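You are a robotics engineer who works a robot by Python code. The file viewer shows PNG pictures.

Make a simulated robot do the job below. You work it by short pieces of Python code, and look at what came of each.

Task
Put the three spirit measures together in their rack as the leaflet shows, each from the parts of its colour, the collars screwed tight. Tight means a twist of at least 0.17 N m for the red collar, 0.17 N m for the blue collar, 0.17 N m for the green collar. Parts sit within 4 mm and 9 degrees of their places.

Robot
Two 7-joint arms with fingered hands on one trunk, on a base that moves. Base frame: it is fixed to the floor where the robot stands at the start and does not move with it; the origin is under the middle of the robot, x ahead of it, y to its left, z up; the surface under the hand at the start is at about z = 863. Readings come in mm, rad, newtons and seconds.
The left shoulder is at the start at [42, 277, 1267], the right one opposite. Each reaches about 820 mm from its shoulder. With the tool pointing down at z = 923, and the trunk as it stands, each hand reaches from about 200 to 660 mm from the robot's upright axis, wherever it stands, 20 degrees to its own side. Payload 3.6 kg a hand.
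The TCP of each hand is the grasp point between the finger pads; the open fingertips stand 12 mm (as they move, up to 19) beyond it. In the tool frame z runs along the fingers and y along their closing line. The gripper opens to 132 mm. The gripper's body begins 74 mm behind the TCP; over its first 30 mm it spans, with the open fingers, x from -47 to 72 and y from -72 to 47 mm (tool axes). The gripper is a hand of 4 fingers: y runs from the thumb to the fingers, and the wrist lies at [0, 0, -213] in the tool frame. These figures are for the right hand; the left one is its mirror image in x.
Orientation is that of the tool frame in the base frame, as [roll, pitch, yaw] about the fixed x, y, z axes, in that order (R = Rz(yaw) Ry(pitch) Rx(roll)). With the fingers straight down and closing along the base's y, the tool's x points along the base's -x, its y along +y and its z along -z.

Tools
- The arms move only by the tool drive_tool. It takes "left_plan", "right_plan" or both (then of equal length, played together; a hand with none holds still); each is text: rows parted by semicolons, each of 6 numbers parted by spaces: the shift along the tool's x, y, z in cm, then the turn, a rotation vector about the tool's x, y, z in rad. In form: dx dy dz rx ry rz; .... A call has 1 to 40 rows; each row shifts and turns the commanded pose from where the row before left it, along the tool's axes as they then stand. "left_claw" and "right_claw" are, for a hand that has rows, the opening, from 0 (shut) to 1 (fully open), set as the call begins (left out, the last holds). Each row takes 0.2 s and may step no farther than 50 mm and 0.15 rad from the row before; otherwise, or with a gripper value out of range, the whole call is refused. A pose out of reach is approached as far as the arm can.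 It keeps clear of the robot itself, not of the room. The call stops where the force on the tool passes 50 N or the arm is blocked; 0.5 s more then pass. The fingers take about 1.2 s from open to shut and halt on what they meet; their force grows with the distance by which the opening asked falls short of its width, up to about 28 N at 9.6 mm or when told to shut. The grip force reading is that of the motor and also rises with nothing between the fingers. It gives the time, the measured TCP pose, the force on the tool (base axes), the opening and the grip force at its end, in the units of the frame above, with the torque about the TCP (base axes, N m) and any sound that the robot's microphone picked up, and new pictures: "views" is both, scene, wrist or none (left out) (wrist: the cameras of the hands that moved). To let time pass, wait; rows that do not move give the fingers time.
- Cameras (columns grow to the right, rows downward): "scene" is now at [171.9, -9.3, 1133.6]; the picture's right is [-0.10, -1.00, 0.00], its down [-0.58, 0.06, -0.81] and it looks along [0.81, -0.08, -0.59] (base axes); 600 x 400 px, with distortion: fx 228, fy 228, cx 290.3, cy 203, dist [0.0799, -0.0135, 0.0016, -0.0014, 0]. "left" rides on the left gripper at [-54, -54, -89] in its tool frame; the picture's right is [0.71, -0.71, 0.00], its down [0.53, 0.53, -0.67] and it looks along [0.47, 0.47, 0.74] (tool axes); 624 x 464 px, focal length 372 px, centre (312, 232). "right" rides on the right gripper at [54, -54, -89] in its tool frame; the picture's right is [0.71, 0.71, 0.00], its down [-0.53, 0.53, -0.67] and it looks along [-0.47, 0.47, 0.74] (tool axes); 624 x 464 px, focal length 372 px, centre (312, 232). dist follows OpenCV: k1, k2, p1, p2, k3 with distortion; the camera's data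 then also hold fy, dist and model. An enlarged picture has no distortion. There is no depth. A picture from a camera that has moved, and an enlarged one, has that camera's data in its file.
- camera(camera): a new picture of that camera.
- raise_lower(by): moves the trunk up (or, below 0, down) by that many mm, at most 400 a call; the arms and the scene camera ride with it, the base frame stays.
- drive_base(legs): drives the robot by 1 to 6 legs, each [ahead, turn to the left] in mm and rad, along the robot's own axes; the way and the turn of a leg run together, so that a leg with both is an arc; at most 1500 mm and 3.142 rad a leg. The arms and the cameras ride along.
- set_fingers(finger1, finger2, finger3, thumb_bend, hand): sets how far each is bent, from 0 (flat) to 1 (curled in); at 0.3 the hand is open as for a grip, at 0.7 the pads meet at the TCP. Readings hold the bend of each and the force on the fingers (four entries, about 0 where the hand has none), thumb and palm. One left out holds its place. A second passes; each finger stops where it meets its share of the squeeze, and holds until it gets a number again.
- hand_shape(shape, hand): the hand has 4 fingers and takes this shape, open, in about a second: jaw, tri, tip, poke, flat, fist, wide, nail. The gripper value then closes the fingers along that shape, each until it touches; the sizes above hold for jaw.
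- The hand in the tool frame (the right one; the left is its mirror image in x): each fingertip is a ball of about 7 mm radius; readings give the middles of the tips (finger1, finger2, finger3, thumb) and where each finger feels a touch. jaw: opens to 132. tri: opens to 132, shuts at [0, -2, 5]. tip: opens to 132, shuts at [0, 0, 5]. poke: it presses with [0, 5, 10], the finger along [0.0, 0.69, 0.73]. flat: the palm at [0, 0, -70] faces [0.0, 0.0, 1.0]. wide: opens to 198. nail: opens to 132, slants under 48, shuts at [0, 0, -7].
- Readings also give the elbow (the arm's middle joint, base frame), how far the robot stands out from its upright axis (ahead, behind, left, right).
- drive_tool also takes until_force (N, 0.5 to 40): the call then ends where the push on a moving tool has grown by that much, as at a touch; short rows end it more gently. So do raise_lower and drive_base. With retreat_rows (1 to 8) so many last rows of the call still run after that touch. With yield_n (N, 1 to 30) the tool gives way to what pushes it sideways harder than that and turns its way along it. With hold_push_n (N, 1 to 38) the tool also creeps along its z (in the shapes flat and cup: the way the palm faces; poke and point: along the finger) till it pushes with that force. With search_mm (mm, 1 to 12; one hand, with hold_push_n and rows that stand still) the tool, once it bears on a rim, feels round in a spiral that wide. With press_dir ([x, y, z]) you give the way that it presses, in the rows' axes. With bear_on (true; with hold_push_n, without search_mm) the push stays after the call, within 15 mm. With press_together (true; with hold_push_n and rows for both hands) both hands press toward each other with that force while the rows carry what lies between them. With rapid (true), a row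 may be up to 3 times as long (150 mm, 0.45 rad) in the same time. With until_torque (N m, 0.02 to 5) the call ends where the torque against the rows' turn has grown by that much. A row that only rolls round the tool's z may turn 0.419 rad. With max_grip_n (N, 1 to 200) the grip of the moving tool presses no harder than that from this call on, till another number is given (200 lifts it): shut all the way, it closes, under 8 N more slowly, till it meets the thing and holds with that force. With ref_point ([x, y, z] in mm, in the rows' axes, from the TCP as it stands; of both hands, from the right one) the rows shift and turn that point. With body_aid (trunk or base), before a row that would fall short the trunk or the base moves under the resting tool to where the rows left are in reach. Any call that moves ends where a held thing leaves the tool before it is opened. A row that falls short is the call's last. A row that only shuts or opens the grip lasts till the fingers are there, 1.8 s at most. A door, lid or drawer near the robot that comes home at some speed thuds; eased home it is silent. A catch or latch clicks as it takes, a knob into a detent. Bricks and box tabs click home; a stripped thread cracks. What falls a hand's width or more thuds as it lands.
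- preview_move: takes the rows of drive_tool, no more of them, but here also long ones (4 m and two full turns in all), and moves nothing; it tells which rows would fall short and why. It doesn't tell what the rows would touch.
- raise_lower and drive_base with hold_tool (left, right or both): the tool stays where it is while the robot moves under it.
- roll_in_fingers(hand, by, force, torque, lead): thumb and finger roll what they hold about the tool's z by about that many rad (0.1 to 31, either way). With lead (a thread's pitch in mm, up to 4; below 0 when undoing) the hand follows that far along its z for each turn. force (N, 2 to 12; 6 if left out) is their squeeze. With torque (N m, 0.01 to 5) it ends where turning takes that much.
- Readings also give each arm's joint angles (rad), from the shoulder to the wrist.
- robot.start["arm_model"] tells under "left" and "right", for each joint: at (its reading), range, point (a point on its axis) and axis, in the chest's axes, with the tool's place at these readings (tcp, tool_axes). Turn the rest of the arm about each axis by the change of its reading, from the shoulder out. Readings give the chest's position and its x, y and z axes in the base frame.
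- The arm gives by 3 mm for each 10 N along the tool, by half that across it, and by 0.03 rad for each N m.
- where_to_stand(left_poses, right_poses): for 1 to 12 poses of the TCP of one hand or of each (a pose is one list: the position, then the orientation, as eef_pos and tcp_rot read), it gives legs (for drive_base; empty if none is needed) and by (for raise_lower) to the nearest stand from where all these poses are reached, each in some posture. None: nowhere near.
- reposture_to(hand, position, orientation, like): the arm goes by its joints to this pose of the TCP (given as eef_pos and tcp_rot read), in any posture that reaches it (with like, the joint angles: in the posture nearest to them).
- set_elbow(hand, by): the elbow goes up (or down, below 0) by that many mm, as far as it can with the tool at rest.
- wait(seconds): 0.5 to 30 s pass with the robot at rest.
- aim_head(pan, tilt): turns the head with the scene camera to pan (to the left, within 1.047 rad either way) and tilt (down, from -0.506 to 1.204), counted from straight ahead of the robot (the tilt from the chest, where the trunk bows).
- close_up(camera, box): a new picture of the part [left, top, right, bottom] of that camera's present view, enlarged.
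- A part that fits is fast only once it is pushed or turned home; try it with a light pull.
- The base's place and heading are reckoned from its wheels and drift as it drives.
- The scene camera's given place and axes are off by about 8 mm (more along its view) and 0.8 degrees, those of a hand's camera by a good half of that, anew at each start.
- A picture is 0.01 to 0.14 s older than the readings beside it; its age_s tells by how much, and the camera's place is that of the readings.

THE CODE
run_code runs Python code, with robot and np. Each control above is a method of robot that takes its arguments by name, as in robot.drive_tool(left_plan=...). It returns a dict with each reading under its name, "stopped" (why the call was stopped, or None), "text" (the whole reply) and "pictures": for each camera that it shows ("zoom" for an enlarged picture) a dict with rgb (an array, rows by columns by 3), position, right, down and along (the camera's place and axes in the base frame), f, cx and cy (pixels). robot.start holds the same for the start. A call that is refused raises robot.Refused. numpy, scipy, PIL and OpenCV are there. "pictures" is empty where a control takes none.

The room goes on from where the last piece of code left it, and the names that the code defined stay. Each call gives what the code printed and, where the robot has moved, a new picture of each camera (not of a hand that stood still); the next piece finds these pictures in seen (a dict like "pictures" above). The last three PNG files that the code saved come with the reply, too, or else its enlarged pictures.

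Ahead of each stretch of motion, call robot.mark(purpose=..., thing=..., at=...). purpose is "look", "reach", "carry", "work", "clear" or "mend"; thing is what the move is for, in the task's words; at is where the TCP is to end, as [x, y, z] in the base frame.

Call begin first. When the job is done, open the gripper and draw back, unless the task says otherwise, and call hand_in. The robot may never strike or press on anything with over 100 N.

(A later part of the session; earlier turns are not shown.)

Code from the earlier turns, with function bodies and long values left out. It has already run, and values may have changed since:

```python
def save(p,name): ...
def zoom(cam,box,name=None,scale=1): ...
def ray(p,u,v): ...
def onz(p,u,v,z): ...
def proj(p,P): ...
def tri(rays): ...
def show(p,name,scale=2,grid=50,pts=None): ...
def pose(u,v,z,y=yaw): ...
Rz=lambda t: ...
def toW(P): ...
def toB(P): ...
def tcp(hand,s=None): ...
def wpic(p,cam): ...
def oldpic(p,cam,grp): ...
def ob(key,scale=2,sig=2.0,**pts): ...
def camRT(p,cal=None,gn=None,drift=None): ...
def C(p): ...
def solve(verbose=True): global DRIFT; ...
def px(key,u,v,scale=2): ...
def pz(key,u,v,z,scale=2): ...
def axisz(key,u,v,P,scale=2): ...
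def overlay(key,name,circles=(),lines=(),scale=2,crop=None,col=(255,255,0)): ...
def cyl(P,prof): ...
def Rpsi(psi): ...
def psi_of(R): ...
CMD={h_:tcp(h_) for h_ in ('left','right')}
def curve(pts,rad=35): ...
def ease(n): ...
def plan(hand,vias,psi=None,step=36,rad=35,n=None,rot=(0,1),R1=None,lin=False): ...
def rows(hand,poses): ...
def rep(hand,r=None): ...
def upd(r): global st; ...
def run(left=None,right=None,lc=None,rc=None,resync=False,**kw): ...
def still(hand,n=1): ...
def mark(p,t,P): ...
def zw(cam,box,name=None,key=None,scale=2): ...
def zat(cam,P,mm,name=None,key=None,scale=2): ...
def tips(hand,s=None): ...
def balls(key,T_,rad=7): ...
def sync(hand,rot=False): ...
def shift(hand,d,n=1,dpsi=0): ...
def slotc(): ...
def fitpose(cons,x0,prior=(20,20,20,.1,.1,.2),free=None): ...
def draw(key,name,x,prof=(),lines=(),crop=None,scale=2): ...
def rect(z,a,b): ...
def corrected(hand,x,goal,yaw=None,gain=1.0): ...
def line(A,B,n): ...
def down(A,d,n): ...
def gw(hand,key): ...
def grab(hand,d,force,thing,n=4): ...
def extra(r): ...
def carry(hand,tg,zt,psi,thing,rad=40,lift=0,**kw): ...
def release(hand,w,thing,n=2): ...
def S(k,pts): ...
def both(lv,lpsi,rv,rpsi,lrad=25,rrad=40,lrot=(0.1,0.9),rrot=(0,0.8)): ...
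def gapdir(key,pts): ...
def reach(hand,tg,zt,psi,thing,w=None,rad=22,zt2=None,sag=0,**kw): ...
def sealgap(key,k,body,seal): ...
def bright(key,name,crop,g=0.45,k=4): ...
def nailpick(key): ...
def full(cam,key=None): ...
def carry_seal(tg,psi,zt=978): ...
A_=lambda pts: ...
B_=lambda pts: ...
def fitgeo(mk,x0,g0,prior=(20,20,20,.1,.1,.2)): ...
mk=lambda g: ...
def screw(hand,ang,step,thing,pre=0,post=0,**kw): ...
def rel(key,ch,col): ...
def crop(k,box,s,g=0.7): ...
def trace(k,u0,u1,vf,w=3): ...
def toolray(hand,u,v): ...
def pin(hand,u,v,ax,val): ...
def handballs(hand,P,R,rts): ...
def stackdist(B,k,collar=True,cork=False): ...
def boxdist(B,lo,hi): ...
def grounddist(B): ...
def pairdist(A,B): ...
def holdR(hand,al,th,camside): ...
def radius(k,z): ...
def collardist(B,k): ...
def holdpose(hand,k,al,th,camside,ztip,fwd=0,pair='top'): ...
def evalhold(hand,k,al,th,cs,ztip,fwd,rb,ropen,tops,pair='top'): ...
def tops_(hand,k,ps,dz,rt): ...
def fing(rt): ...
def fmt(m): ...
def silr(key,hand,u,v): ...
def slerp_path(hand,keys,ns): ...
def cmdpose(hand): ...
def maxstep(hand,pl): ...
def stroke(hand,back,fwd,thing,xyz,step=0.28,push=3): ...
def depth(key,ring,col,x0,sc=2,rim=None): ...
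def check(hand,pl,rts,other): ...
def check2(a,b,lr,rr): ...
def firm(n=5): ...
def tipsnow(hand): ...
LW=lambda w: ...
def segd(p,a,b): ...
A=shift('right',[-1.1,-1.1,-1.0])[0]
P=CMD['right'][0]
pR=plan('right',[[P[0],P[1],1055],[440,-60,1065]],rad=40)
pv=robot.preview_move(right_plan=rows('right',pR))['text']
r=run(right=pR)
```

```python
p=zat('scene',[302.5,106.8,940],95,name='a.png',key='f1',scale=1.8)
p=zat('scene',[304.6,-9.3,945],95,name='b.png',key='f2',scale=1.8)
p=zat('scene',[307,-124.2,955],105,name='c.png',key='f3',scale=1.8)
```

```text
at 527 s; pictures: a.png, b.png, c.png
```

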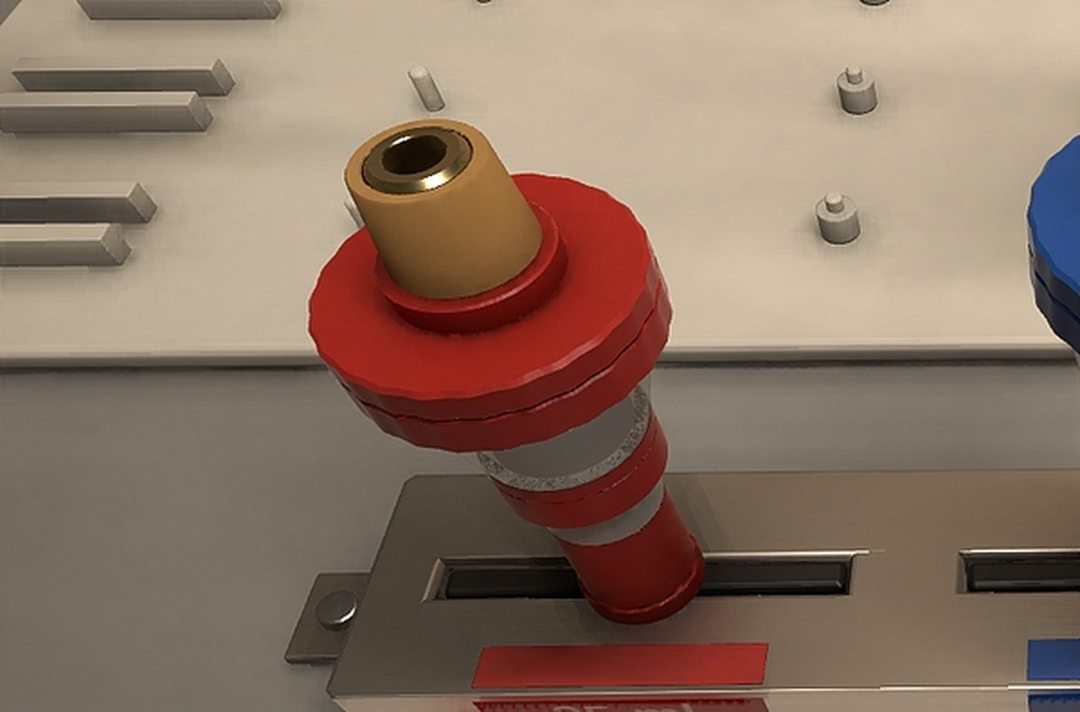

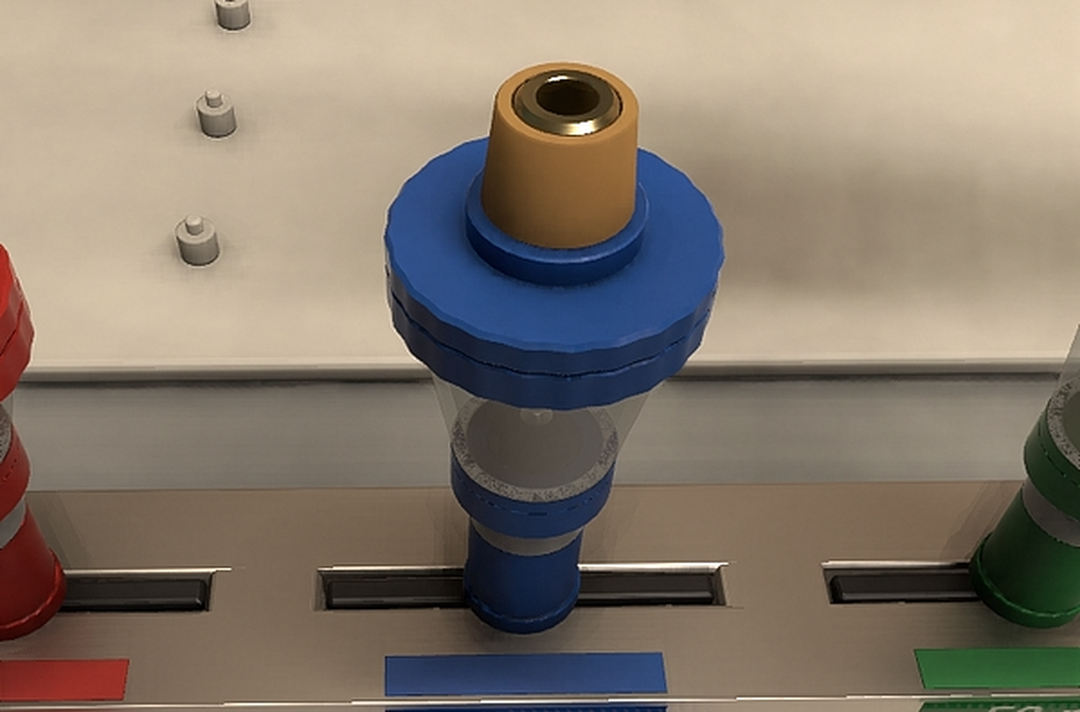

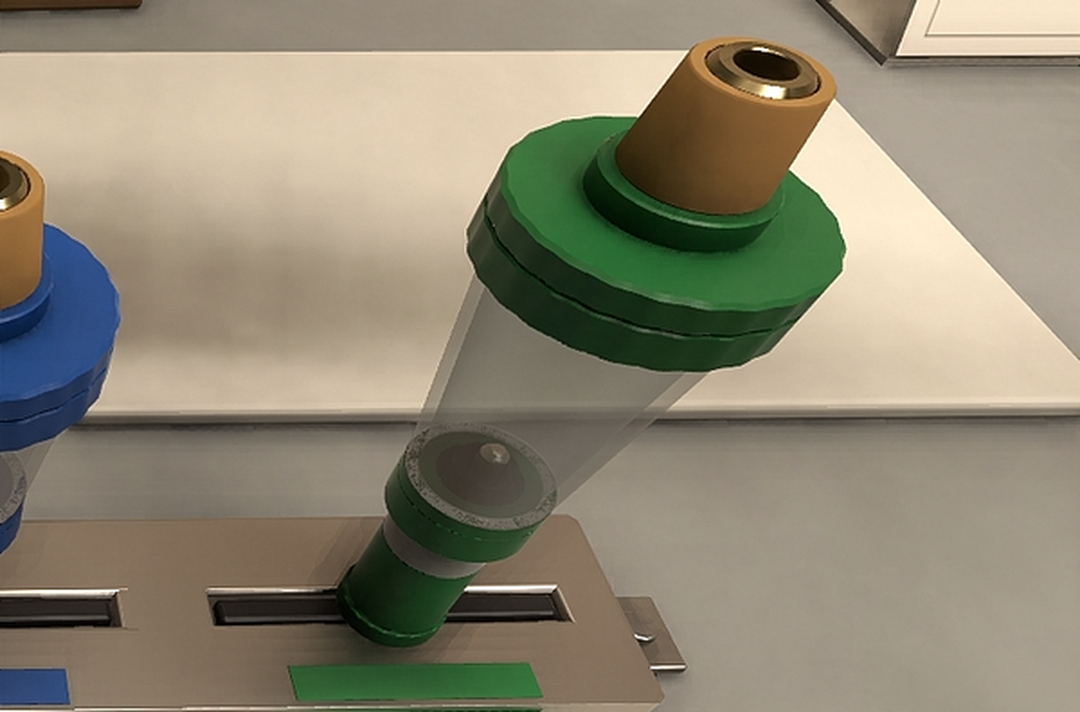

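```python
import os,glob
p=zw('scene',[460,0,600,93],name='a.png',scale=1.8)
show(full('scene'),'b.png',scale=2)
print(sorted(glob.glob('*.png'),key=os.path.getmtime)[:40])
```

```text
['c.png', 'a.png', 'b.png']
at 527 s; pictures: a.png, b.png
```

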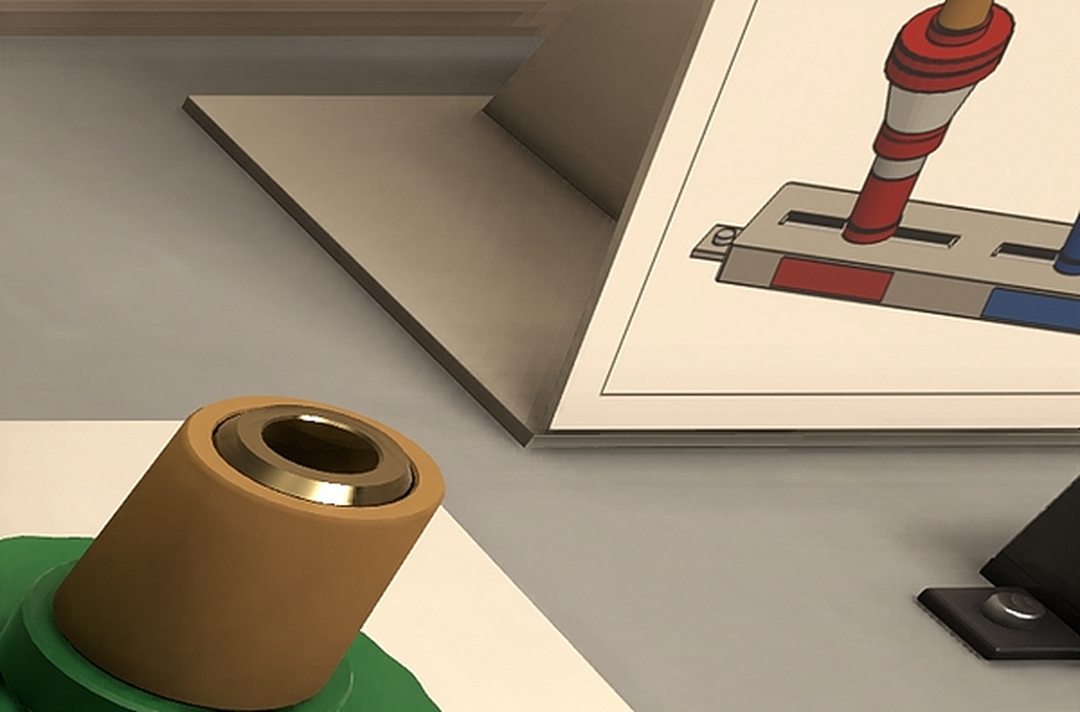

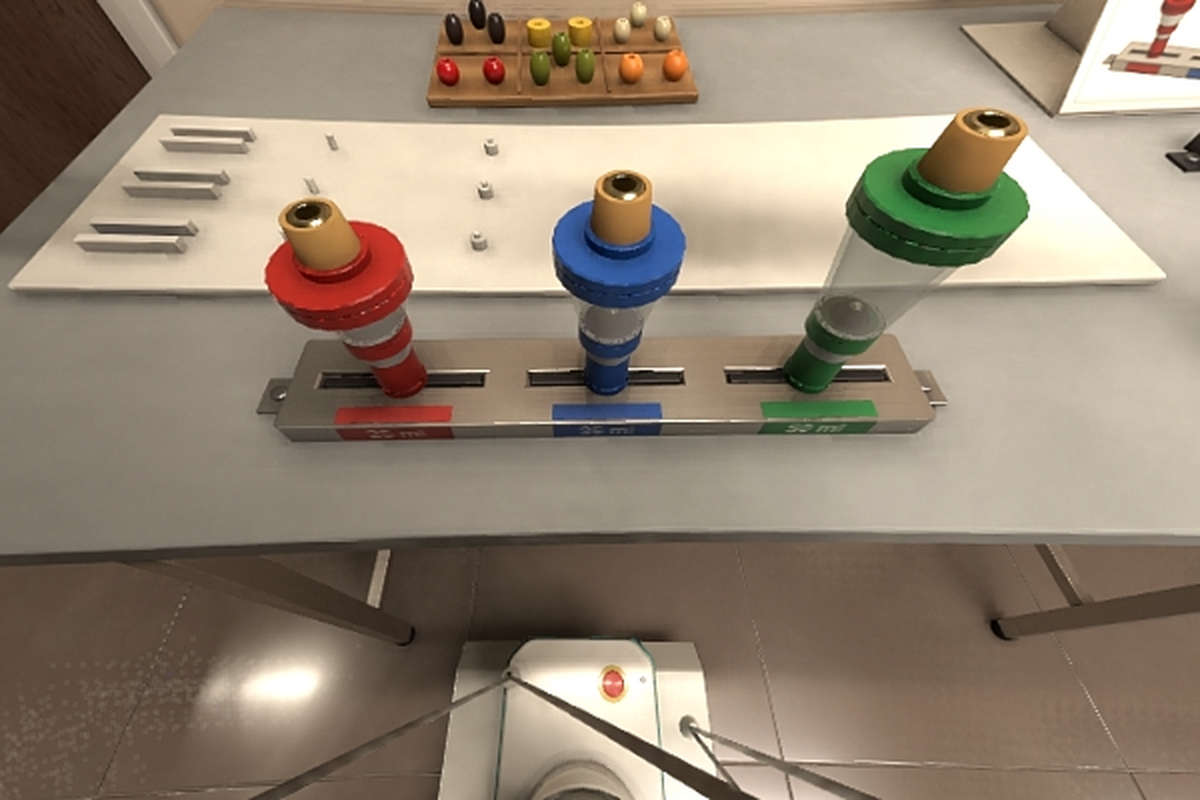

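Request:
hand_in()

```text
Handed in.
```

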